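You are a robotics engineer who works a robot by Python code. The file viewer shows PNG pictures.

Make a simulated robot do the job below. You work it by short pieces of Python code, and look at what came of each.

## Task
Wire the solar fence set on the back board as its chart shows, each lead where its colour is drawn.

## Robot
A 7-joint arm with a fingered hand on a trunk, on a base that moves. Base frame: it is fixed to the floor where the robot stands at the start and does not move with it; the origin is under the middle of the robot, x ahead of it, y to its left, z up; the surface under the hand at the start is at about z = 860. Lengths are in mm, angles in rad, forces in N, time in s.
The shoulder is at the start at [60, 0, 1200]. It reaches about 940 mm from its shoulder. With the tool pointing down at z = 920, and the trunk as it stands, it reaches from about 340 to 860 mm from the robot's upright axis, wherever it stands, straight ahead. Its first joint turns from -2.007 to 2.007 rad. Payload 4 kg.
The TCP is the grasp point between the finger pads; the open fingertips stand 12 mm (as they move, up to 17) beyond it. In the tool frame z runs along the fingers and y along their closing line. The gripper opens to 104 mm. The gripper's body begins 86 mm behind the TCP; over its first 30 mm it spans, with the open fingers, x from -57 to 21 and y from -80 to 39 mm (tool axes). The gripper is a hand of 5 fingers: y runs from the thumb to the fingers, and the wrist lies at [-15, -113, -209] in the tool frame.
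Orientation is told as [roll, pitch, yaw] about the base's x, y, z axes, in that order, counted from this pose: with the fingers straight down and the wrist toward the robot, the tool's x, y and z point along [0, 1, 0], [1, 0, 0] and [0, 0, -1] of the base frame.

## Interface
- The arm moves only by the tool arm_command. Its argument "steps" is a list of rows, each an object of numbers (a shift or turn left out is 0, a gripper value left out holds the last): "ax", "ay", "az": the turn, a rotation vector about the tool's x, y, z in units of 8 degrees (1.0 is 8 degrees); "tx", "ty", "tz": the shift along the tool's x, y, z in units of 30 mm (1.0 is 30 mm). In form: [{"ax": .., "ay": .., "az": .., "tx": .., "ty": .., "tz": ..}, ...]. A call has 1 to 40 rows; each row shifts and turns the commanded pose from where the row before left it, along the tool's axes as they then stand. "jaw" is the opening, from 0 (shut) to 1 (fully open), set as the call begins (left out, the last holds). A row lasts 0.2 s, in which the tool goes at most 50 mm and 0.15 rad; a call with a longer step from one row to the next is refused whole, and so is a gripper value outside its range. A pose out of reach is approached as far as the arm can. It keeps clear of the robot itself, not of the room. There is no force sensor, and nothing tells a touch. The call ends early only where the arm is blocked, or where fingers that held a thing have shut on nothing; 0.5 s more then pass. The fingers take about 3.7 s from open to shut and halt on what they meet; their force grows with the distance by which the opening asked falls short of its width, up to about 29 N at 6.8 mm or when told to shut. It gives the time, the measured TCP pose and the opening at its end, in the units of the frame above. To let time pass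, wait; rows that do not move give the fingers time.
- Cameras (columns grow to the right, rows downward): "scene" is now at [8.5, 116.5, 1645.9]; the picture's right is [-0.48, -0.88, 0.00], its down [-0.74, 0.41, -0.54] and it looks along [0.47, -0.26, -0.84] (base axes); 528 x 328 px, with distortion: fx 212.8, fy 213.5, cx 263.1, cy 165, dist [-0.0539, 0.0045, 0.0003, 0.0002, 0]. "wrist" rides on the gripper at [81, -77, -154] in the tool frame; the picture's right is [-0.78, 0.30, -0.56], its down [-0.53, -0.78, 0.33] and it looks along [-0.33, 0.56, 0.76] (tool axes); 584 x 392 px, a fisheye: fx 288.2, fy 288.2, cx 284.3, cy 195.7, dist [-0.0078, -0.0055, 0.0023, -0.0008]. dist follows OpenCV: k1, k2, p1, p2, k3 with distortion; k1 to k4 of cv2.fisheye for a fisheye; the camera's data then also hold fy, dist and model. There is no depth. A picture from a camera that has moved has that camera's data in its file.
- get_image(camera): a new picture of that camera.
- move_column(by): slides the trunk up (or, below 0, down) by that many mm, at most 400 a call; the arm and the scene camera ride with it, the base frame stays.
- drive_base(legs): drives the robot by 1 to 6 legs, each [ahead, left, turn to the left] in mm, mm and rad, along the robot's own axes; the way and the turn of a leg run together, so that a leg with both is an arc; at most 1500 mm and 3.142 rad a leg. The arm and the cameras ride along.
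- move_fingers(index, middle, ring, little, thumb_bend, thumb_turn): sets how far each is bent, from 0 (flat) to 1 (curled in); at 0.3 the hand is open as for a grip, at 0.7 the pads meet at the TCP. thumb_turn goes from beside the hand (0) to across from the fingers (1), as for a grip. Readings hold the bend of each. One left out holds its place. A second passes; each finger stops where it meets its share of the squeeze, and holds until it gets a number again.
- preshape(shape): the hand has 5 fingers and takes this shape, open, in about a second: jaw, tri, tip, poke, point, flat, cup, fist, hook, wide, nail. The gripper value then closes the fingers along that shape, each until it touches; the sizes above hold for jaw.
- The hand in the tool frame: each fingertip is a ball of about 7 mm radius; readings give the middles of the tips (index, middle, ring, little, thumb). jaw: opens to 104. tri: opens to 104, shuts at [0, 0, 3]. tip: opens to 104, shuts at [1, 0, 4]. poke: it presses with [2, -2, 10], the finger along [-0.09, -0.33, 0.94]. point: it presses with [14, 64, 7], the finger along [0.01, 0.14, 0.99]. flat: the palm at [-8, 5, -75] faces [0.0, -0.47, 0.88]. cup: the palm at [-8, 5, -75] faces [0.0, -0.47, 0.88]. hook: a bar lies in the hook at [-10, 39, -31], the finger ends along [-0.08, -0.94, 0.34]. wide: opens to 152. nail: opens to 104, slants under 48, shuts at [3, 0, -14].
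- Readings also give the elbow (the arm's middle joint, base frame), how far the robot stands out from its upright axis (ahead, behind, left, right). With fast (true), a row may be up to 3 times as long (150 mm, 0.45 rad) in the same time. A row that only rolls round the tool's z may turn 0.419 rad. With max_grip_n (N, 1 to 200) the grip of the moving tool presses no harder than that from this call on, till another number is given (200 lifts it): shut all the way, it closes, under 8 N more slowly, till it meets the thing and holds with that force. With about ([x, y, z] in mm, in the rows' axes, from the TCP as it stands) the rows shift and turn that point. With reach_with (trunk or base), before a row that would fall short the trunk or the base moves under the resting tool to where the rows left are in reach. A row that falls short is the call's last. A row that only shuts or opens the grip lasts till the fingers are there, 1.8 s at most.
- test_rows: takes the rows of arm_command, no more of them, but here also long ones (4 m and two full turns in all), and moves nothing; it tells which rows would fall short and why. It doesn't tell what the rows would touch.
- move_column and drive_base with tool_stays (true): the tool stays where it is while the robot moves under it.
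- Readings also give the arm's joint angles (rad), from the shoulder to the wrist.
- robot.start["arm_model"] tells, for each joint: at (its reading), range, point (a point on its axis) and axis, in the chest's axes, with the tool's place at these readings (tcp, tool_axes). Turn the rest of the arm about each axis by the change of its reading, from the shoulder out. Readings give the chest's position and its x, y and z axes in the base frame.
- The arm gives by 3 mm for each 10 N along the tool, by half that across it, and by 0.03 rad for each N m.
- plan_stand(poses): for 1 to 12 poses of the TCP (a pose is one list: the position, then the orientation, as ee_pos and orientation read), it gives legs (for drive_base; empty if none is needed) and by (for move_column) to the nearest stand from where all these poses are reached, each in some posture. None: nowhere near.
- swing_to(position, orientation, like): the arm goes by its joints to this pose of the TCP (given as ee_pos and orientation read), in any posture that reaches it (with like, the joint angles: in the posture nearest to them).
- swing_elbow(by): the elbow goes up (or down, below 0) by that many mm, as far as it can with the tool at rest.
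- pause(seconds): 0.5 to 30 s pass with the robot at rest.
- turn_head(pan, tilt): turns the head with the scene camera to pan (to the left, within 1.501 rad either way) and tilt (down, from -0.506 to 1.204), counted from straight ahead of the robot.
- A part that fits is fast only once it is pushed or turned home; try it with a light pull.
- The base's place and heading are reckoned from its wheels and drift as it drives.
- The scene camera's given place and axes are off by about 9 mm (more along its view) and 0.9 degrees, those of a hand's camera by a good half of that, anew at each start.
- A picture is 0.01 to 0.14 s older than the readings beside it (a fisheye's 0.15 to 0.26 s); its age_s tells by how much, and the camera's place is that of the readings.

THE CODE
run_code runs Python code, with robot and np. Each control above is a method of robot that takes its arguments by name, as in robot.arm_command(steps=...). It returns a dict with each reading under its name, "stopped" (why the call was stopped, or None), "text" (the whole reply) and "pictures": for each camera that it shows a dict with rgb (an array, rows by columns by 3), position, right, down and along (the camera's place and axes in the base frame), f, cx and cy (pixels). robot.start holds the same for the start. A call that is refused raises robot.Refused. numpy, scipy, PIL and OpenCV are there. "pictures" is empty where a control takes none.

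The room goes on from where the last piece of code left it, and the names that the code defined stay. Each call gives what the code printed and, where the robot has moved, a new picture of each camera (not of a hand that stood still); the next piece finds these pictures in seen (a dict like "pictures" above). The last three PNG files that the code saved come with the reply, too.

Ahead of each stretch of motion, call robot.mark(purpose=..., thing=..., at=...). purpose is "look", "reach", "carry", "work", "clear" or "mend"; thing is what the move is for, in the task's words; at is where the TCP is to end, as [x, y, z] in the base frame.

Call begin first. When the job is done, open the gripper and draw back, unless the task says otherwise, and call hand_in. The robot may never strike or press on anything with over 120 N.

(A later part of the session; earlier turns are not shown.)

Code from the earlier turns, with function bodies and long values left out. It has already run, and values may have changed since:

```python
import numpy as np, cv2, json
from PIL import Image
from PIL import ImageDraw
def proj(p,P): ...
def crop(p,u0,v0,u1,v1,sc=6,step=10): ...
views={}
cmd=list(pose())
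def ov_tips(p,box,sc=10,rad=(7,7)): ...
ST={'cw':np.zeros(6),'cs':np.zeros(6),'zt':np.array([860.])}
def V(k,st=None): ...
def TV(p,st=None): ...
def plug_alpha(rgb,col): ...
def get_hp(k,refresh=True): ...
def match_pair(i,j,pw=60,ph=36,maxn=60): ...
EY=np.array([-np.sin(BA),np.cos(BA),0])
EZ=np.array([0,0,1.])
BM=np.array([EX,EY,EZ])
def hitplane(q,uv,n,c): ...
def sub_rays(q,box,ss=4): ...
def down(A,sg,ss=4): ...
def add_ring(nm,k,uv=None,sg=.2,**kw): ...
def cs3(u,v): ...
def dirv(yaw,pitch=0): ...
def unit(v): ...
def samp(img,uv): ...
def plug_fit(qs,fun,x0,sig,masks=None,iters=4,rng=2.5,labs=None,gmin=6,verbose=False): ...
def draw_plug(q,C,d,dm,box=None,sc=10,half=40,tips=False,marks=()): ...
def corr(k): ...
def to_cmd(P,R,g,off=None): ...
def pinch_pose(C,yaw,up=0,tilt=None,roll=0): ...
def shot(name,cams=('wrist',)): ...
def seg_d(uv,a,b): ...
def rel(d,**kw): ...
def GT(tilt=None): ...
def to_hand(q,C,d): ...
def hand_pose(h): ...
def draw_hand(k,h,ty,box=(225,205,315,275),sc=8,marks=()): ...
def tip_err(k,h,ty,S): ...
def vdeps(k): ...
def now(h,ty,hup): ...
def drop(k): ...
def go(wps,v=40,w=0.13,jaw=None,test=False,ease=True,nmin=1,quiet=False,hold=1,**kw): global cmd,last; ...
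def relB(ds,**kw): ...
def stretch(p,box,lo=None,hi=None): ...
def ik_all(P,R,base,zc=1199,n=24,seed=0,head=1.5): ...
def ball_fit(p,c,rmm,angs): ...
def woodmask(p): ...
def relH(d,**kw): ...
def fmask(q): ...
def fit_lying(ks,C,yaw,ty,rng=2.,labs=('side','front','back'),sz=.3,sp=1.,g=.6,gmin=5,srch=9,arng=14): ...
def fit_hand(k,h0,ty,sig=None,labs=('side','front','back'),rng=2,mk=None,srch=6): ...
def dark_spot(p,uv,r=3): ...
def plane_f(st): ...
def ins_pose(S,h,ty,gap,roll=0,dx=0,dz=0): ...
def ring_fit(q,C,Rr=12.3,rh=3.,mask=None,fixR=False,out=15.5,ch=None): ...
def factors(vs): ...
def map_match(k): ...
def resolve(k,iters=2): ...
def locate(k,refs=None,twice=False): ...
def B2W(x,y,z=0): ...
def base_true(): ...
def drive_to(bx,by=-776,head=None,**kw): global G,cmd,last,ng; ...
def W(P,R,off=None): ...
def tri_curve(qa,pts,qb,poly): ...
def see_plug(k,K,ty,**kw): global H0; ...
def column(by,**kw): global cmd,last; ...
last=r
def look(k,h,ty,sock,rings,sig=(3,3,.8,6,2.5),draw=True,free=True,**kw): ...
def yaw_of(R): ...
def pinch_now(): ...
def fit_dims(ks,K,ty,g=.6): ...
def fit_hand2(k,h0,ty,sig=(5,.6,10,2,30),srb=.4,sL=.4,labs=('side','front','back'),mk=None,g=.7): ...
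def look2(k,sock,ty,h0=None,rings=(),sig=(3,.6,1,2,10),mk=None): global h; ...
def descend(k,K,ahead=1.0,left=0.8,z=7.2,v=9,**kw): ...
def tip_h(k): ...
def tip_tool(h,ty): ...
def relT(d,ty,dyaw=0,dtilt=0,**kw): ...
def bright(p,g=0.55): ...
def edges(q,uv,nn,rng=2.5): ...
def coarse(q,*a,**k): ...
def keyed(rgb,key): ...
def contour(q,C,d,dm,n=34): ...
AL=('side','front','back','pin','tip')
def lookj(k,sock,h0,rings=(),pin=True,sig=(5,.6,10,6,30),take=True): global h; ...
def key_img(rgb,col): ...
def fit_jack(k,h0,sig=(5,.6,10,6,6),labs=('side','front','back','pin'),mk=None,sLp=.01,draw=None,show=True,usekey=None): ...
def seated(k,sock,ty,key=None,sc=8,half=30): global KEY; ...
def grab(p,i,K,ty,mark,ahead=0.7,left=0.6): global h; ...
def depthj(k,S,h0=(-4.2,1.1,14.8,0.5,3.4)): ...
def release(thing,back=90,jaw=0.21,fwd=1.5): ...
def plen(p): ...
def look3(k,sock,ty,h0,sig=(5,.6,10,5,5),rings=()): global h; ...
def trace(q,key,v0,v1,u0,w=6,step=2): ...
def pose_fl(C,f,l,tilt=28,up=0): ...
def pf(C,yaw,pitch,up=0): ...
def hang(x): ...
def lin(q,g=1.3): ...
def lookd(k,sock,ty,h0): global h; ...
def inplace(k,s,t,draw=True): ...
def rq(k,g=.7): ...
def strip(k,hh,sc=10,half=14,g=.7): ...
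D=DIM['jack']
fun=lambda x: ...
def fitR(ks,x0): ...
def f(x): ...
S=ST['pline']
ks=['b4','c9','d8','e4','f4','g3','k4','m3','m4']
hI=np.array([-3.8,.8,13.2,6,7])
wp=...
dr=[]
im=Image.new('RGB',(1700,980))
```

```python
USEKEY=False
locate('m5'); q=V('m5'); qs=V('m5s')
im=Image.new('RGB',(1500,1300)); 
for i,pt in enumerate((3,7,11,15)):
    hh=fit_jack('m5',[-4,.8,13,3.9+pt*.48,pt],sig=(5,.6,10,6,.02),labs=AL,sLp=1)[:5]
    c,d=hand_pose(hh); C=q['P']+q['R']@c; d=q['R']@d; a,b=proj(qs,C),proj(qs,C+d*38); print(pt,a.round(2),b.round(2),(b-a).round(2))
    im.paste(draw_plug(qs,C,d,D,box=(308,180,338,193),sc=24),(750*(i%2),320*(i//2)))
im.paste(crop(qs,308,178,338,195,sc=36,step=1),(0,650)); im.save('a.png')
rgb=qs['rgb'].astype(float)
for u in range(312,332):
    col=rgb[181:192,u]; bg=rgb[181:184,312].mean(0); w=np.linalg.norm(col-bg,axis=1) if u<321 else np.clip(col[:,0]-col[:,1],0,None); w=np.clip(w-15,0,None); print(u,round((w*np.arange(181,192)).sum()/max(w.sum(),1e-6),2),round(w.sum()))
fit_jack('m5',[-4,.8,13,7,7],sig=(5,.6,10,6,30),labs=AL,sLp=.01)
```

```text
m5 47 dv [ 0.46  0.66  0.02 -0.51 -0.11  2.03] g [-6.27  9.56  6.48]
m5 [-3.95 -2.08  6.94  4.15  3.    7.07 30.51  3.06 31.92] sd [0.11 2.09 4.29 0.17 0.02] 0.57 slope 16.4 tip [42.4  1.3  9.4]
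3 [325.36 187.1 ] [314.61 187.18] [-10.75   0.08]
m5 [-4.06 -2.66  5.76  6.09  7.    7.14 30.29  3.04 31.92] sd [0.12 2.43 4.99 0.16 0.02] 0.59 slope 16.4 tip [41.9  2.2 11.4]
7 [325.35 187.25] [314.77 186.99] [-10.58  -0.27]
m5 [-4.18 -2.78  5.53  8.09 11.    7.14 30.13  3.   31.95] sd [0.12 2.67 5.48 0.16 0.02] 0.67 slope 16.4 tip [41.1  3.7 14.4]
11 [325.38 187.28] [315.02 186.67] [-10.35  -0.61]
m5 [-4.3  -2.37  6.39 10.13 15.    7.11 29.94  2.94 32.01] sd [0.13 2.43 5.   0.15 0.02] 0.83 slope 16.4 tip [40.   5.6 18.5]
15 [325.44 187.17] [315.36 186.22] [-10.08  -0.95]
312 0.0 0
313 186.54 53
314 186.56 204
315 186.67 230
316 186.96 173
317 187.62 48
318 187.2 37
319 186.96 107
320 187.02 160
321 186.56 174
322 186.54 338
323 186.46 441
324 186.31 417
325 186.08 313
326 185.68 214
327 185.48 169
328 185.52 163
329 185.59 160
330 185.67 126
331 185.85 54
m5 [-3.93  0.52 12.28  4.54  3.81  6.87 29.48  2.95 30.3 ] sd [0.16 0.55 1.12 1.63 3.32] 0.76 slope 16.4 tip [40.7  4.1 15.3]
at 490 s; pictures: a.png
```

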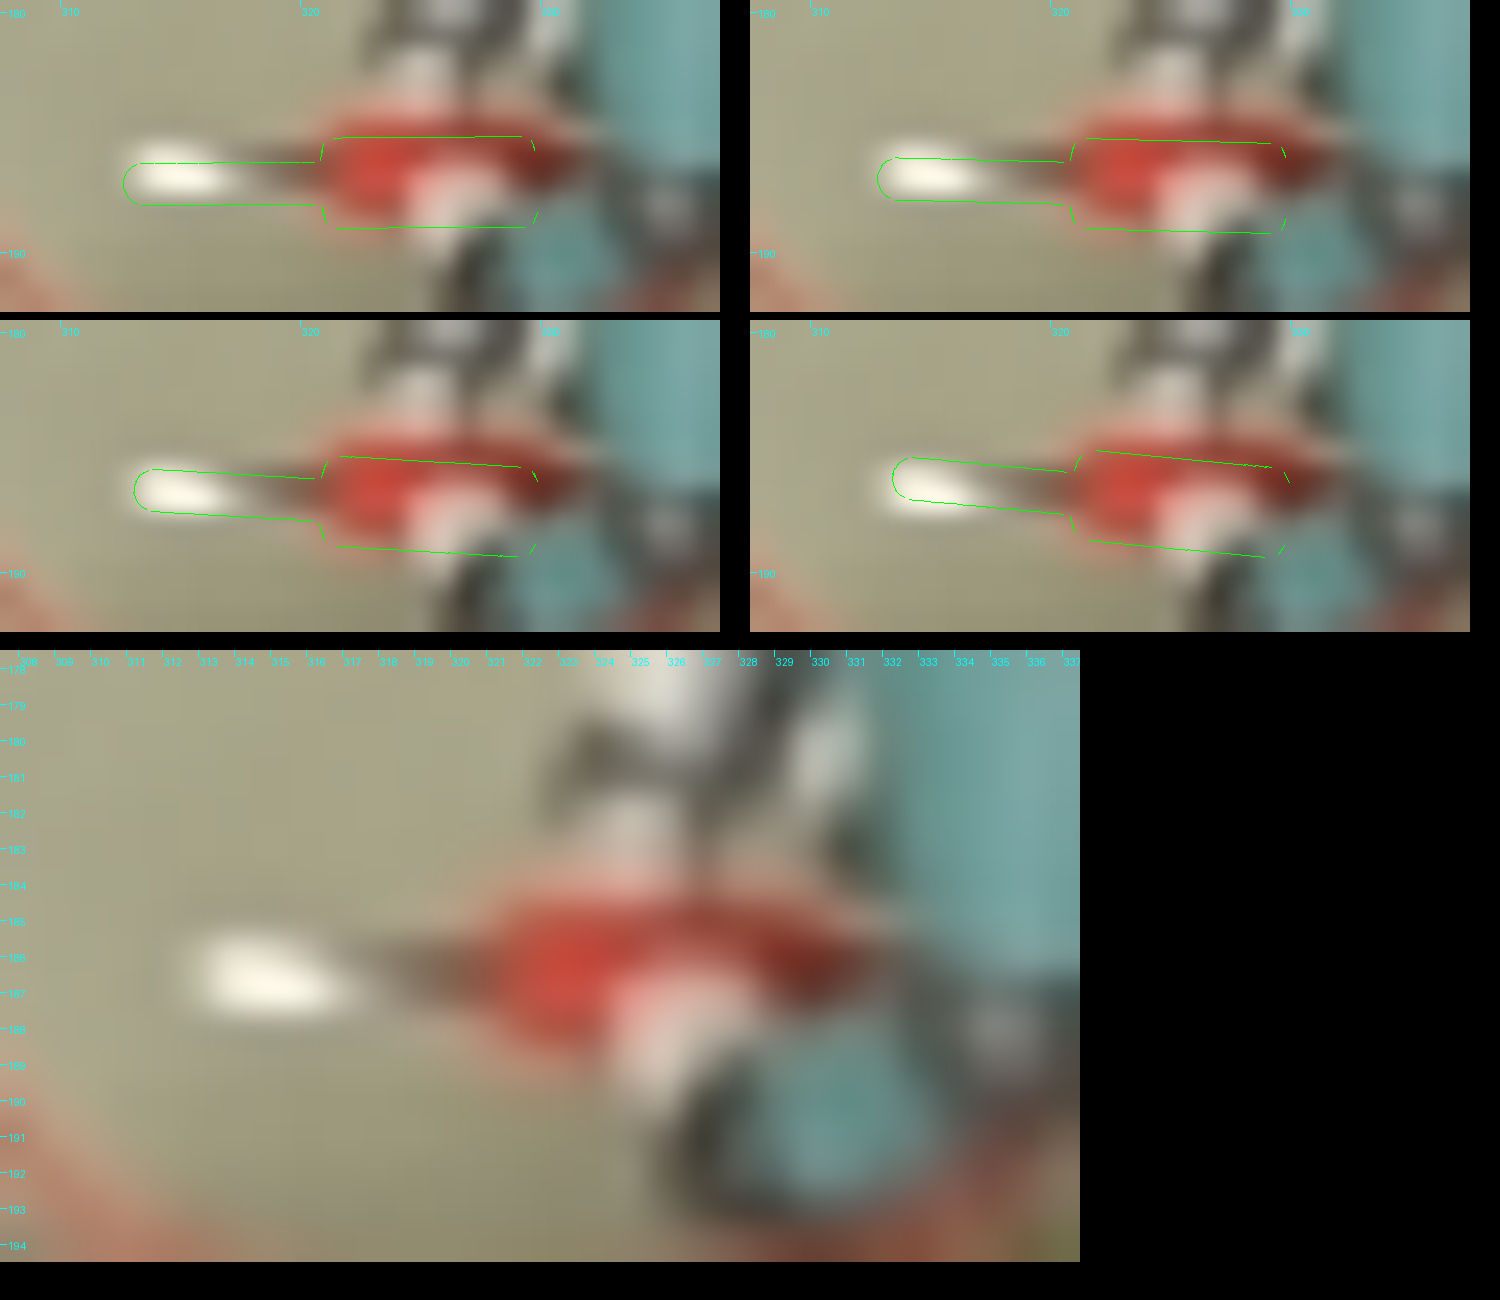

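```python
hI=np.array([-4.0,.7,12.8,5,4.5]); off=(np.array([1.5,0,-0.5]),np.eye(3))
go([wp[4],W(*ins_pose(S,hI,'jack',60),off=off),W(*ins_pose(S,hI,'jack',24),off=off)],v=26,w=.11,hold=3)
e=lookj('m6','line',hI,rings=['line'],sig=(5,.6,10,6,4))
shot('m6',cams=('scene',))
```

```text
20 rows; stopped None t 494.8 pos [1422.9 -149.2 1146.4] errB [ 2.8 -0.7  0.4] [-0.    -0.004  0.004] gap 5.1 tips [3.8, 9.5, -12.7] [1.8, -12.0, -16.0] q [-0.368, 0.981, -1.082, 1.107, 0.286, 0.876, 1.503] elbow [1096.0, -523.0, 1366.1] chest [1180.0, -857.4, 1169.5]
m6 [-4.14  0.66 12.73  6.66  5.33  6.67 29.17  3.1  30.3 ] sd [0.13 0.54 1.11 1.33 2.64] 0.12 slope 15.2 tip [40.3  5.8 16.9]
m6 [-4.02  0.68 12.78  4.91  2.96  6.68 29.35  3.09 30.6 ] sd [0.13 0.51 1.05 1.21 2.43] 0.41 slope 15.7 tip [41.   4.6 15.1]
line m6 [186.14 206.12] R 12.3 rms 7.0 B [1416.522   30.622 1160.203]
8 dv [-0.7  -0.17 -0.58 -0.48 -0.77 -0.57] g [-6.38  9.55  6.42]
m6 tip-socket (right,in,up) [ -0.01 -25.41  -0.51] axis right/up deg [-0.1  0.5]
centre-socket [  0.11 -70.31  -0.87] off [ 1.71 -1.27  0.22] chest tilt [-0.0005, 0.0021, 1.0]
at 495 s; pictures: scene, wrist, a.png
```

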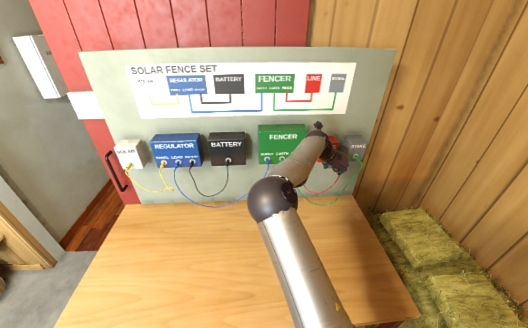

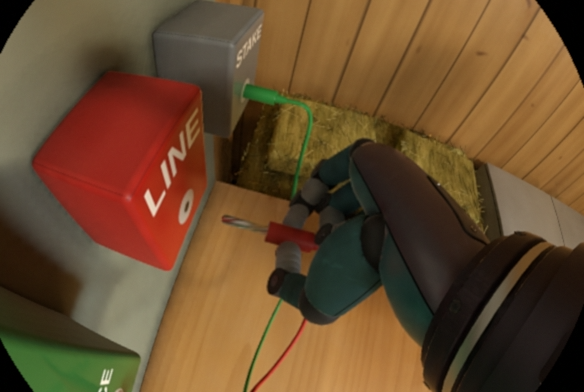

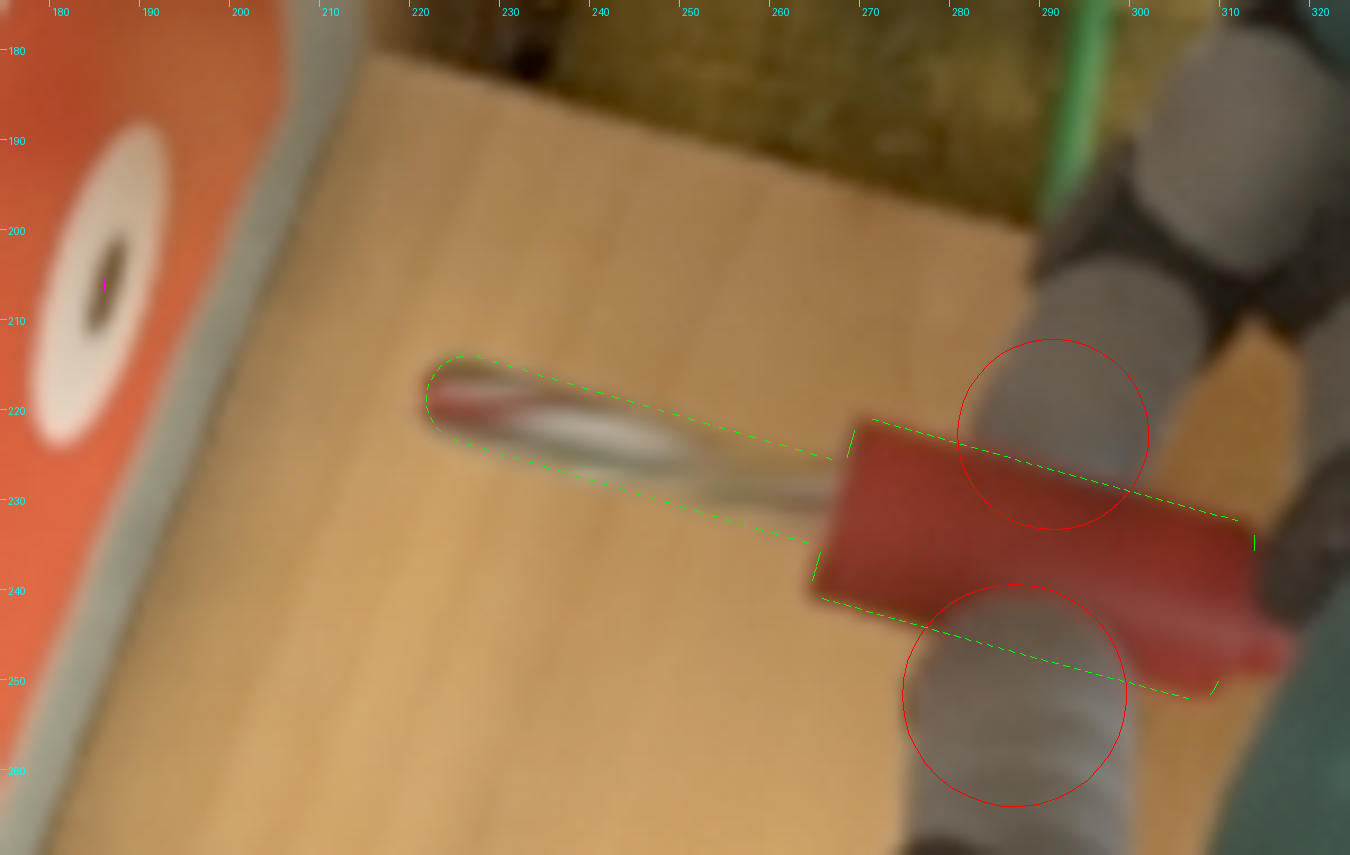

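```python
relB([[0.2,22,0]],v=8,hold=3)
e=lookj('m7','line',hI,rings=['line'],sig=(5,.6,10,6,3))
```

```text
8 rows; stopped None t 496.4 pos [1424.7 -126.9 1147.6] errB [ 2.6 -0.4  1.6] [-0.    -0.004  0.004] gap 5.1 tips [3.8, 9.5, -12.7] [1.8, -12.0, -16.0] q [-0.309, 1.028, -1.063, 0.983, 0.297, 0.934, 1.524] elbow [1107.8, -509.7, 1351.9] chest [1180.0, -857.3, 1169.5]
m7 [-4.23  0.79 13.05  7.07  5.91  6.65 29.26  3.1  30.3 ] sd [0.13 0.54 1.11 1.26 2.52] 0.14 slope 15.1 tip [40.1  6.3 17.7]
m7 [-4.15  0.85 13.22  5.61  3.47  6.65 29.42  3.09 30.71] sd [0.13 0.53 1.09 1.11 2.26] 0.34 slope 15.3 tip [40.9  5.3 16. ]
line m7 [217.33 217.74] R 12.3 rms 5.0 B [1416.393   30.835 1160.203]
7 dv [-0.27 -0.2  -0.95  0.13 -1.42 -0.28] g [-6.43  9.53  6.39]
m7 tip-socket (right,in,up) [ 0.61 -2.92  0.56] axis right/up deg [-0.8  1. ]
centre-socket [  1.27 -47.81  -0.2 ] off [ 2.88 -0.65  0.44] chest tilt [-0.0005, 0.0022, 1.0]
at 496 s; pictures: scene, wrist, a.png
```

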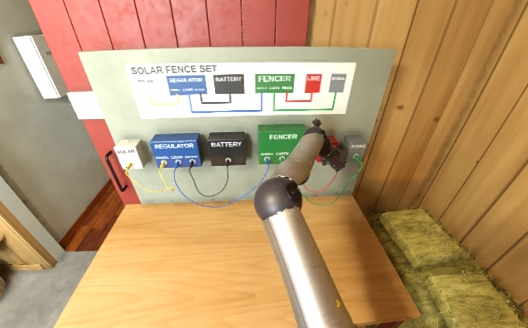

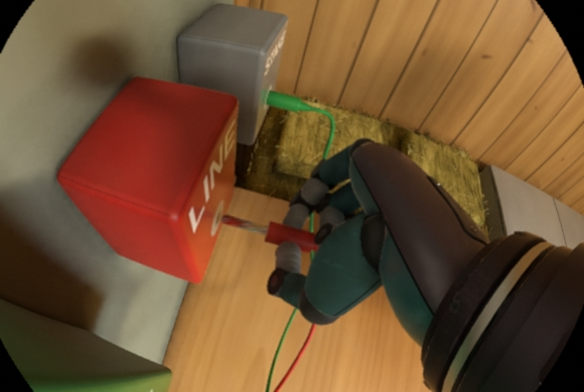

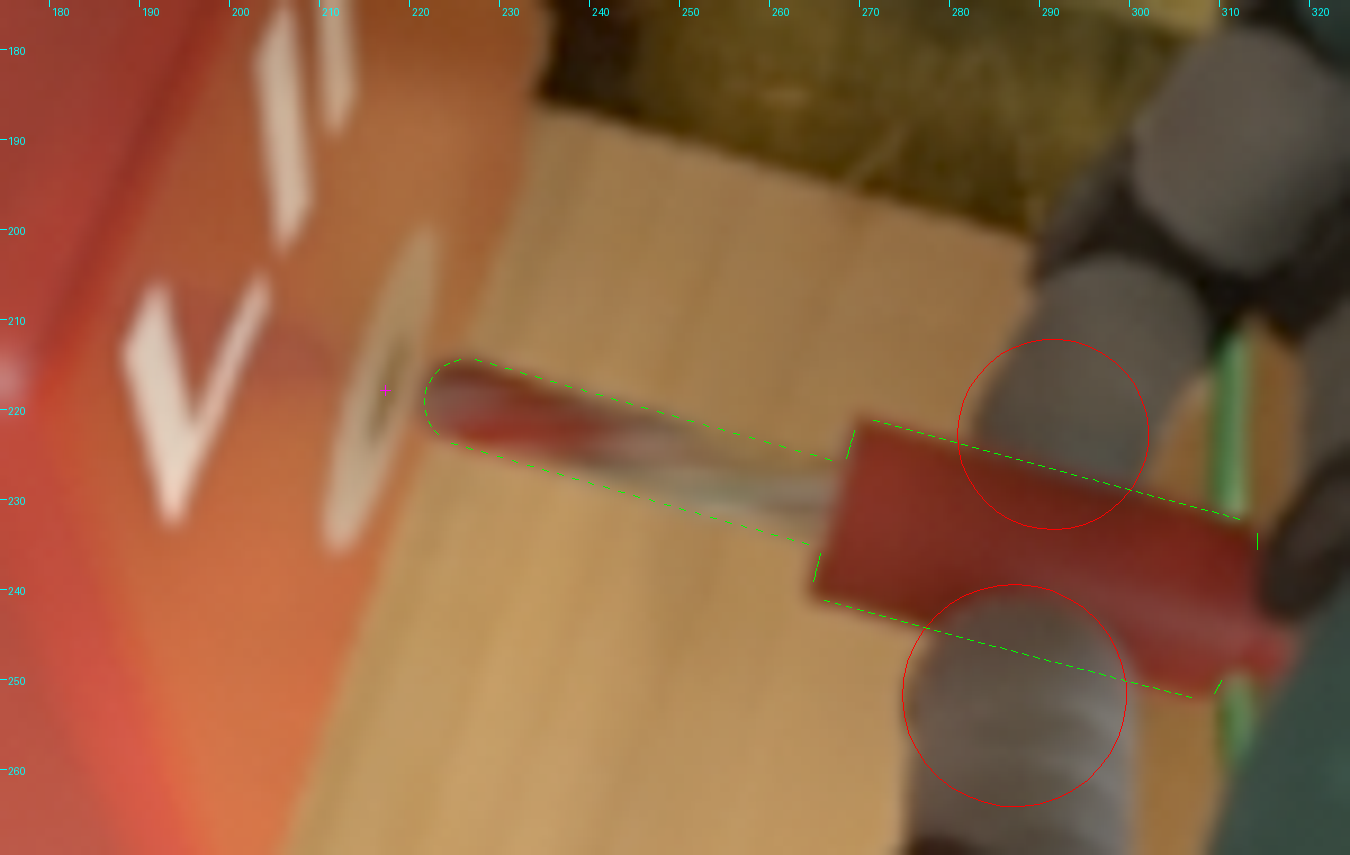

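```python
robot.mark(purpose='work',thing='push the red plug into the LINE socket',at=[float(v) for v in cmd[0]+EY*33])
relB([[-0.5,1.5,-1.1],[-0.9,10,-1.0]],v=2,hold=2)
e=lookj('m8','line',hI,rings=[],pin=False,sig=(5,.6,10,6,4))
```

```text
9 rows; stopped None t 498.3 pos [1422.9 -116.2 1144.7] errB [ 0.9  0.2 -0.3] [ 0.001 -0.004  0.002] gap 5.0 tips [3.8, 9.5, -12.7] [1.2, -11.5, -16.1] q [-0.288, 1.054, -1.058, 0.923, 0.3, 0.962, 1.541] elbow [1116.3, -504.1, 1341.4] chest [1180.4, -857.3, 1169.5]
m8 [-4.02  0.81 13.23  3.77  4.57  6.66 29.28  3.1  30.3 ] sd [0.13 0.55 1.14 1.23 2.45] 0.09 slope 17.5 tip [40.6  3.8 16.8]
7 dv [ 0.51 -0.65 -0.43 -1.44 -1.19 -0.39] g [-6.45  9.49  6.3 ]
m8 tip-socket (right,in,up) [ 0.14  7.33 -0.34] axis right/up deg [1.1 2.1]
centre-socket [ -0.69 -37.53  -1.95] off [ 1.71 -0.44 -0.32] chest tilt [-0.0003, 0.0022, 1.0]
at 498 s; pictures: scene, wrist, a.png
```

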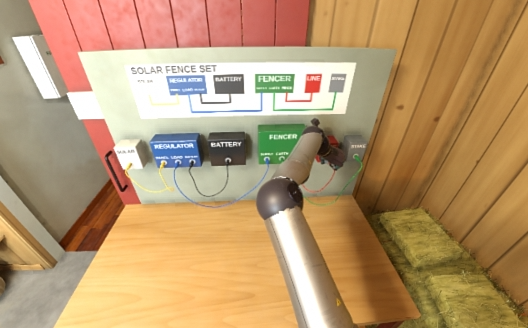

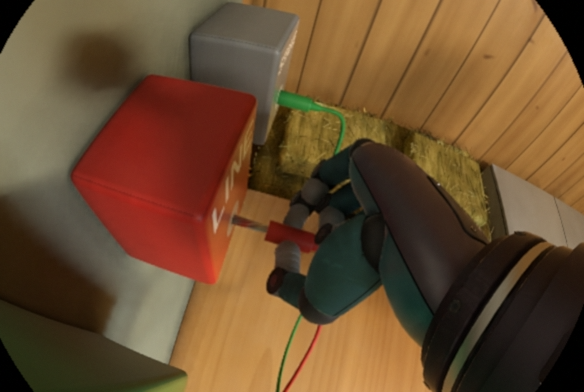

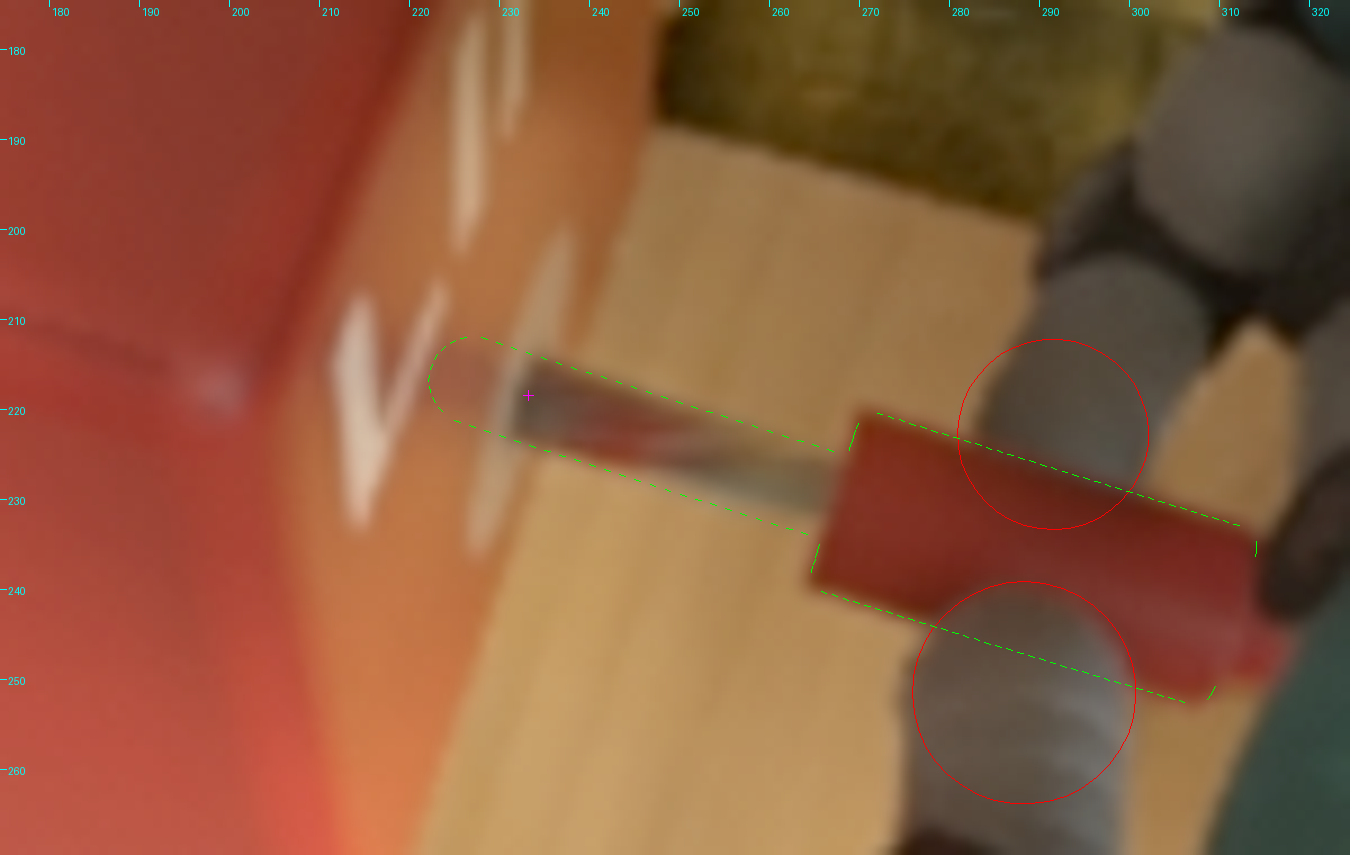

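```python
relB([[0.6,3,1.3],[0.5,9,1.5],[-1.8,18,1.7]],v=3,hold=2)
e=depthj('m9',S,h0=(-5.3,0.8,13.5,5,3.5))
q=V('m9'); print('thumb knuckle',BM@(hitplane(q,np.array([[266.5,283.]]),EZ,1163)[0]-S))
```

```text
10 rows; stopped None t 500.4 pos [1424.5 -103.4 1146.7] errB [ 3.3 -5.   0. ] [-0.001 -0.004 -0.003] gap 5.1 tips [2.8, 9.6, -13.1] [1.0, -11.9, -15.6] q [-0.239, 1.093, -1.045, 0.813, 0.305, 1.018, 1.559] elbow [1128.2, -494.5, 1334.7] chest [1180.9, -859.4, 1169.0]
m9 5 dv [ 0.4  -0.32 -0.48 -0.73 -0.78  0.86] g [-6.06  9.55  6.43]
m9 [-5.21  0.8  13.7   4.84  3.5   6.65 29.2   3.1  30.3 ] sd [0.29 0.59 1.65 3.36 0.05] 0.07 slope 16.0 tip [39.4  4.6 16.4]
m9 tip-socket (right,in,up) [ 0.56 19.77  0.69] axis right/up deg [0.3 0.9]
off [ 4.34 -5.03 -0.6 ] chest [-0.0003, 0.0006, 1.0]
thumb knuckle [-34.214 -16.975   2.975]
at 500 s; pictures: scene, wrist, a.png
```

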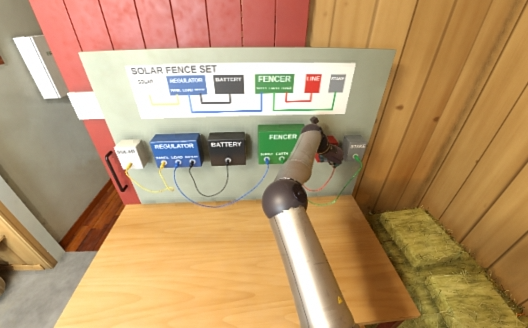

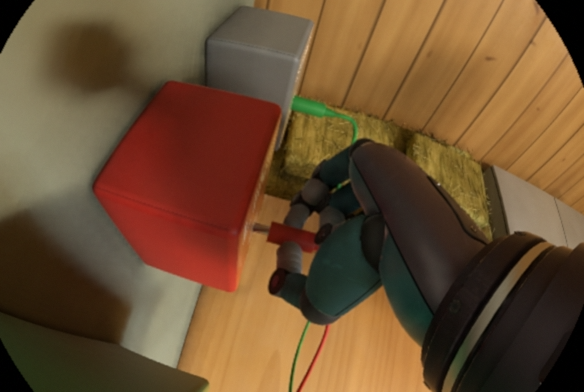

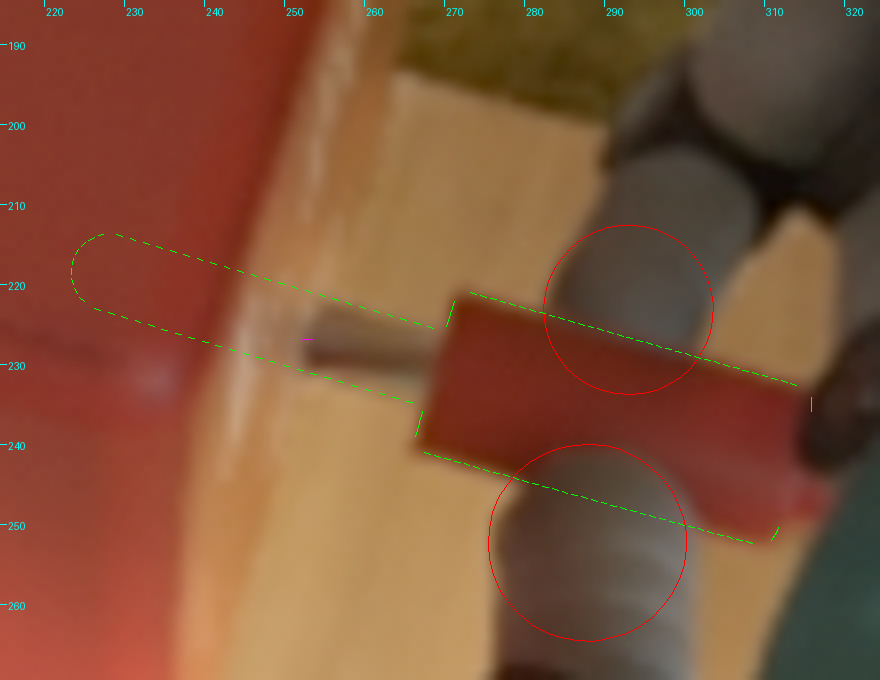

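```python
relB([[-2.2,13.6,0]],v=2.5,hold=2)
e=depthj('m10',S,h0=(-6.0,0.8,13.7,5,3.5))
```

```text
10 rows; stopped None t 502.5 pos [1425.5  -91.3 1145.6] errB [ 5.5 -6.4 -1.1] [-0.001 -0.002 -0.004] gap 5.6 tips [3.2, 10.1, -13.0] [0.1, -12.3, -15.8] q [-0.199, 1.124, -1.037, 0.721, 0.309, 1.063, 1.58] elbow [1140.3, -487.4, 1319.1] chest [1179.6, -859.2, 1170.5]
m10 5 dv [ 0.46 -0.9   0.33 -2.34 -0.45  0.71] g [-5.95  9.46  6.36]
m10 [-5.83  0.79 14.2   4.87  3.5   6.58 29.2   3.1  30.3 ] sd [4.98 0.59 1.61 3.07 0.05] 0.11 slope 16.0 tip [38.8  4.6 16.9]
m10 tip-socket (right,in,up) [ 0.14 31.    0.83] axis right/up deg [0.4 0.9]
off [ 5.91 -6.73 -0.99] chest [0.0, -0.0001, 1.0]
at 503 s; pictures: scene, wrist, a.png
```

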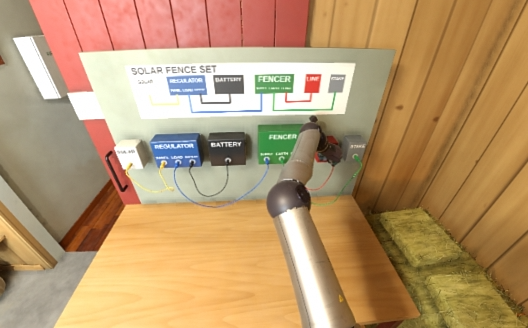

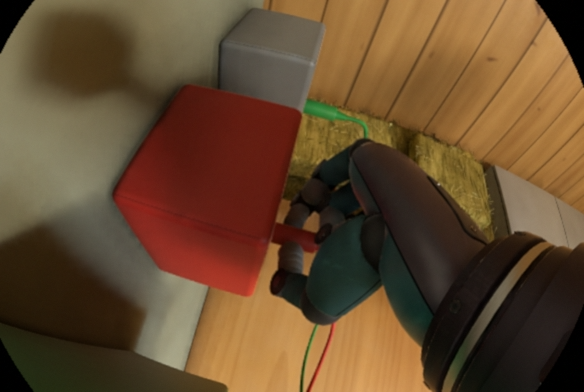

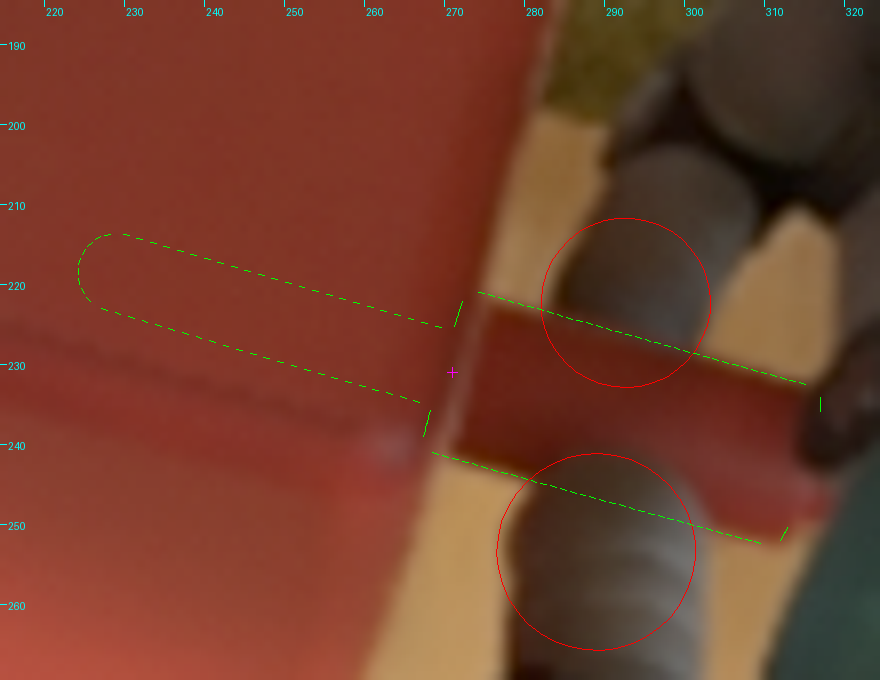

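```python
relB([[3.8,-9.6,0]],v=2.5,hold=2)
e=depthj('m11',S,h0=(-4.4,0.8,13.7,5,3.5))
```

```text
8 rows; stopped None t 504.2 pos [1425.5  -94.7 1146.5] errB [ 2.  -0.2 -0.2] [ 0.001 -0.002  0.004] gap 5.7 tips [4.1, 9.0, -13.4] [1.0, -11.9, -15.9] q [-0.218, 1.103, -1.038, 0.771, 0.305, 1.031, 1.562] elbow [1132.9, -491.2, 1330.0] chest [1180.4, -856.6, 1171.1]
m11 5 dv [ 0.09 -0.   -0.37 -0.18 -0.25  0.34] g [-5.79  9.37  6.51]
m11 [-4.74  0.81 13.15  5.1   3.5   6.7  29.2   3.1  30.3 ] sd [0.29 0.59 1.58 2.94 0.05] 0.09 slope 15.8 tip [39.9  4.8 15.9]
m11 tip-socket (right,in,up) [-0.07 29.72  0.1 ] axis right/up deg [-0.4  1.1]
off [ 2.37  0.69 -0.74] chest [0.0001, 0.0026, 1.0]
at 504 s; pictures: scene, wrist, a.png
```

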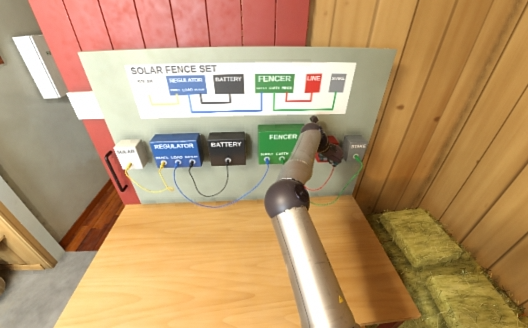

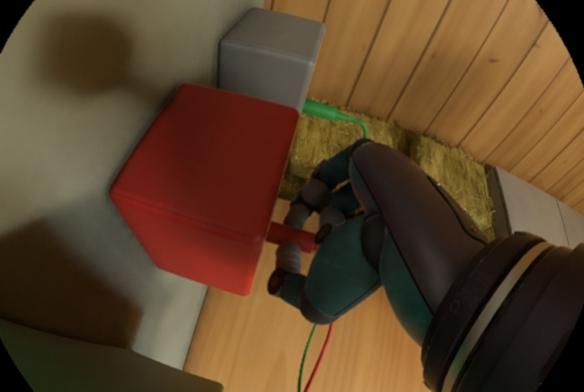

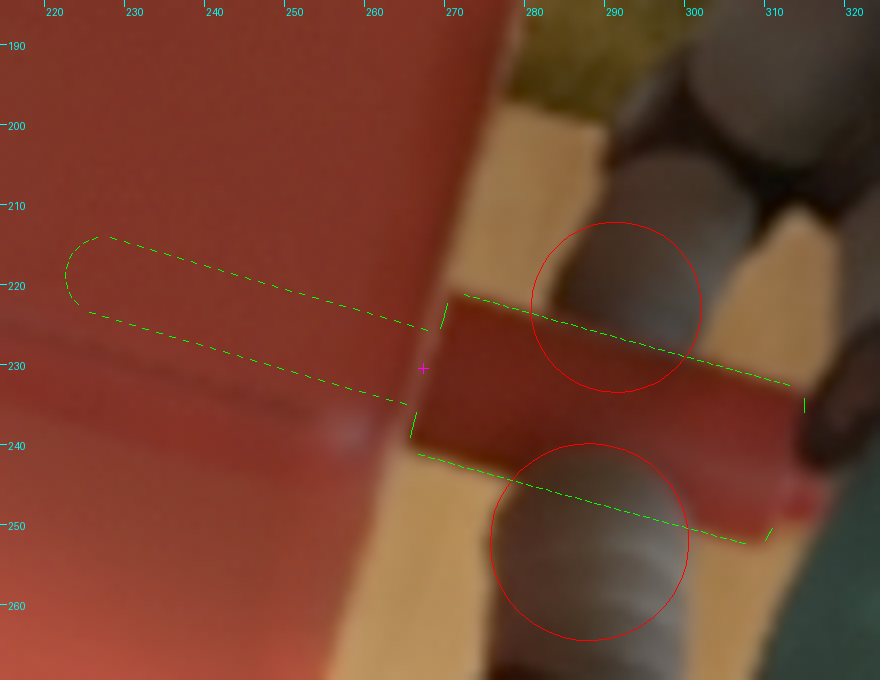

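```python
release('red plug in LINE',back=100,jaw=0.19,fwd=1.2)
shot('m12',cams=('wrist','scene')); locate('m12')
im=Image.new('RGB',(1440,480))
for i,(s,t) in enumerate([('fence','jack'),('line','jack'),('stake','jack')]):
    try: im.paste(seated('m12',s,t),(480*i,0))
    except Exception as ex: print(s,ex)
im.save('a.png')
```

```text
5 rows; stopped None t 507.1 pos [1426.1  -94.7 1150.5] errB [ 2.6 -0.9 -0.2] [ 0.001 -0.004  0.004] gap 20.6 tips [3.1, 18.4, -12.7] [2.5, -18.1, -15.2] q [-0.216, 1.1, -1.038, 0.764, 0.305, 1.042, 1.56] elbow [1135.6, -495.2, 1327.3] chest [1180.9, -856.8, 1169.9]
9 rows; stopped None t 509.0 pos [1416.5 -193.8 1173.4] errB [ 0.8 -0.4 -1.3] [ 0.002 -0.004  0.004] gap 20.3 tips [3.1, 18.4, -12.7] [2.5, -18.1, -15.2] q [-0.466, 0.853, -1.121, 1.281, 0.223, 0.834, 1.477] elbow [1078.8, -558.8, 1400.1] chest [1180.2, -857.6, 1169.5]
m12 10 dv [0.22 2.32 1.02 1.83 0.35 0.53] g [-5.62  9.6   6.74]
m12 fence ring shift [ 1.01  0.   -0.28] dx,gap,yaw,pitch,L [-0.3   0.14  0.16 -0.07 29.15] [0.1  0.15 0.42 0.99 0.22] 0.35
m12 line ring shift [ 1.18 -0.29  0.35] dx,gap,yaw,pitch,L [-0.23  0.36 -0.22  0.06 29.03] [0.11 0.14 0.52 0.96 0.21] 0.14
m12 stake ring shift [ 0.3  -1.27 -0.32] dx,gap,yaw,pitch,L [ 1.68 -0.27 -1.77  0.25 29.85] [0.17 0.17 1.21 0.99 0.27] 0.26
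at 509 s; pictures: scene, wrist, a.png
```

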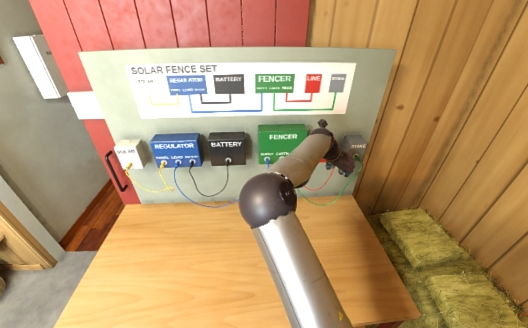

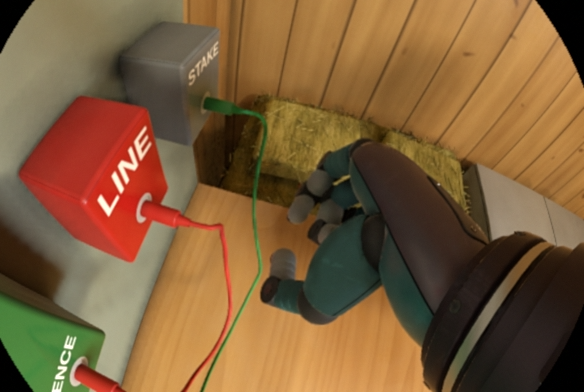

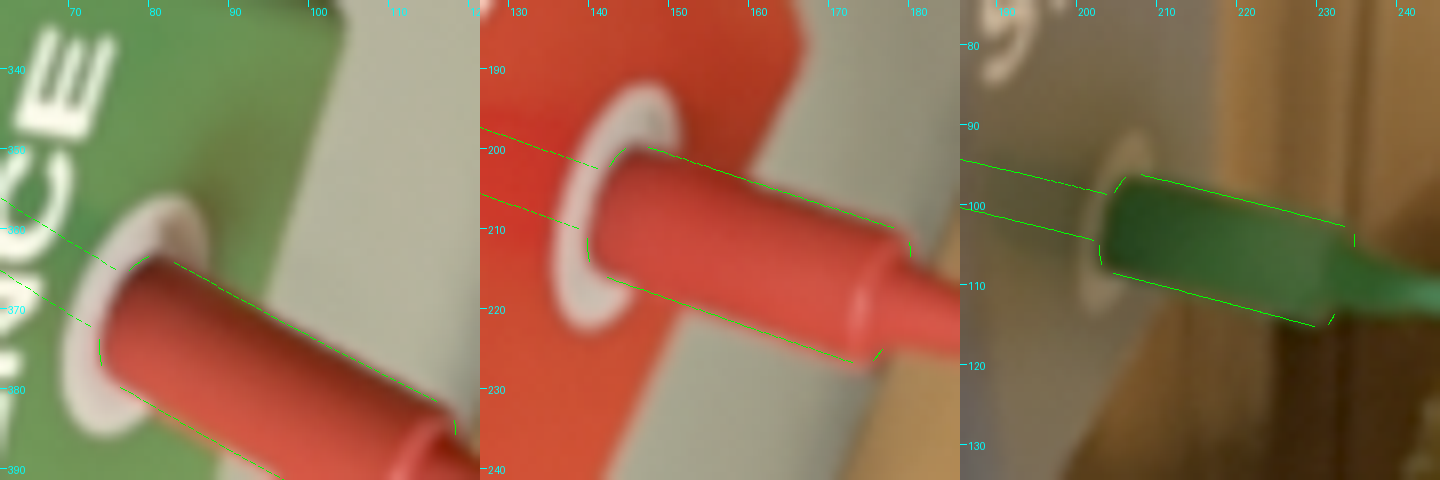

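```python
Pf,Rf=pinch_pose(B2W(1430,-240,1130),100,tilt=26)
robot.mark(purpose='clear',thing='the wired solar fence set',at=[float(v) for v in Pf])
wp=[(cmd[0]-EY*50,cmd[1]),W(Pf,Rf)]
go(wp,test=True)
go(wp,v=24,jaw=1.0,max_grip_n=200,hold=2)
shot('m13',cams=('wrist','scene'))
crop(V('m13s'),105,55,385,225,sc=6,step=50).save('a.png')
```

```text
7 every row is in reach

11 rows; stopped None t 511.4 pos [1417.1 -350.7 1116.3] errB [ 0.  -1.2 -0.2] [ 0.004 -0.002 -0.001] gap 93.7 tips [-0.1, 56.0, 3.4] [-0.2, -59.1, 1.4] q [-0.567, 0.4, -1.08, 2.012, 0.12, 0.213, 1.047] elbow [1118.6, -682.1, 1494.3] chest [1180.2, -857.9, 1170.3]
at 512 s; pictures: scene, wrist, a.png
```

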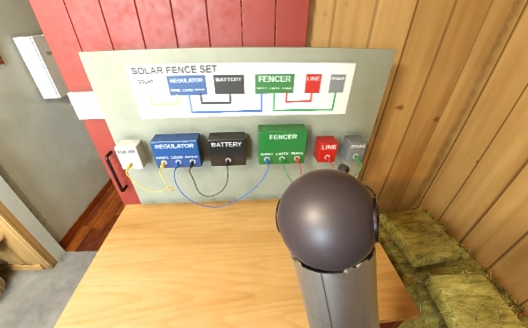

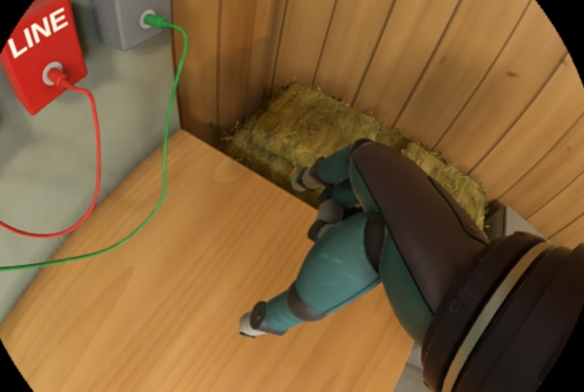

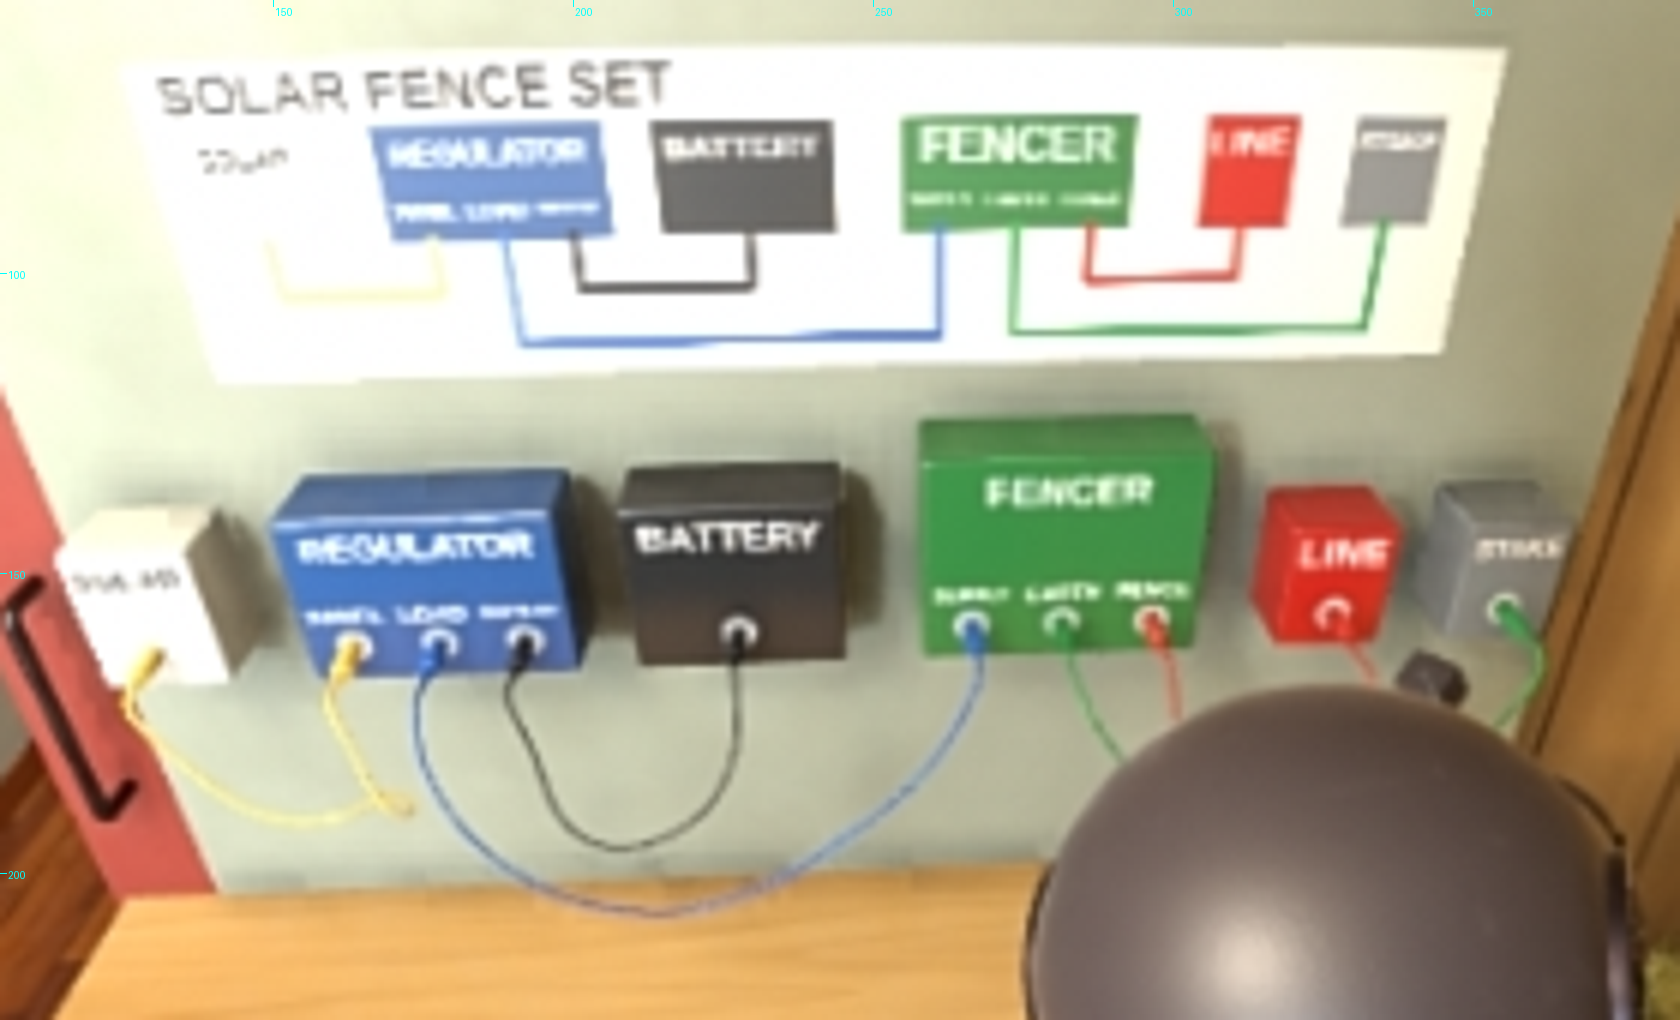

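Request:
hand_in()

```text
Handed in.
```

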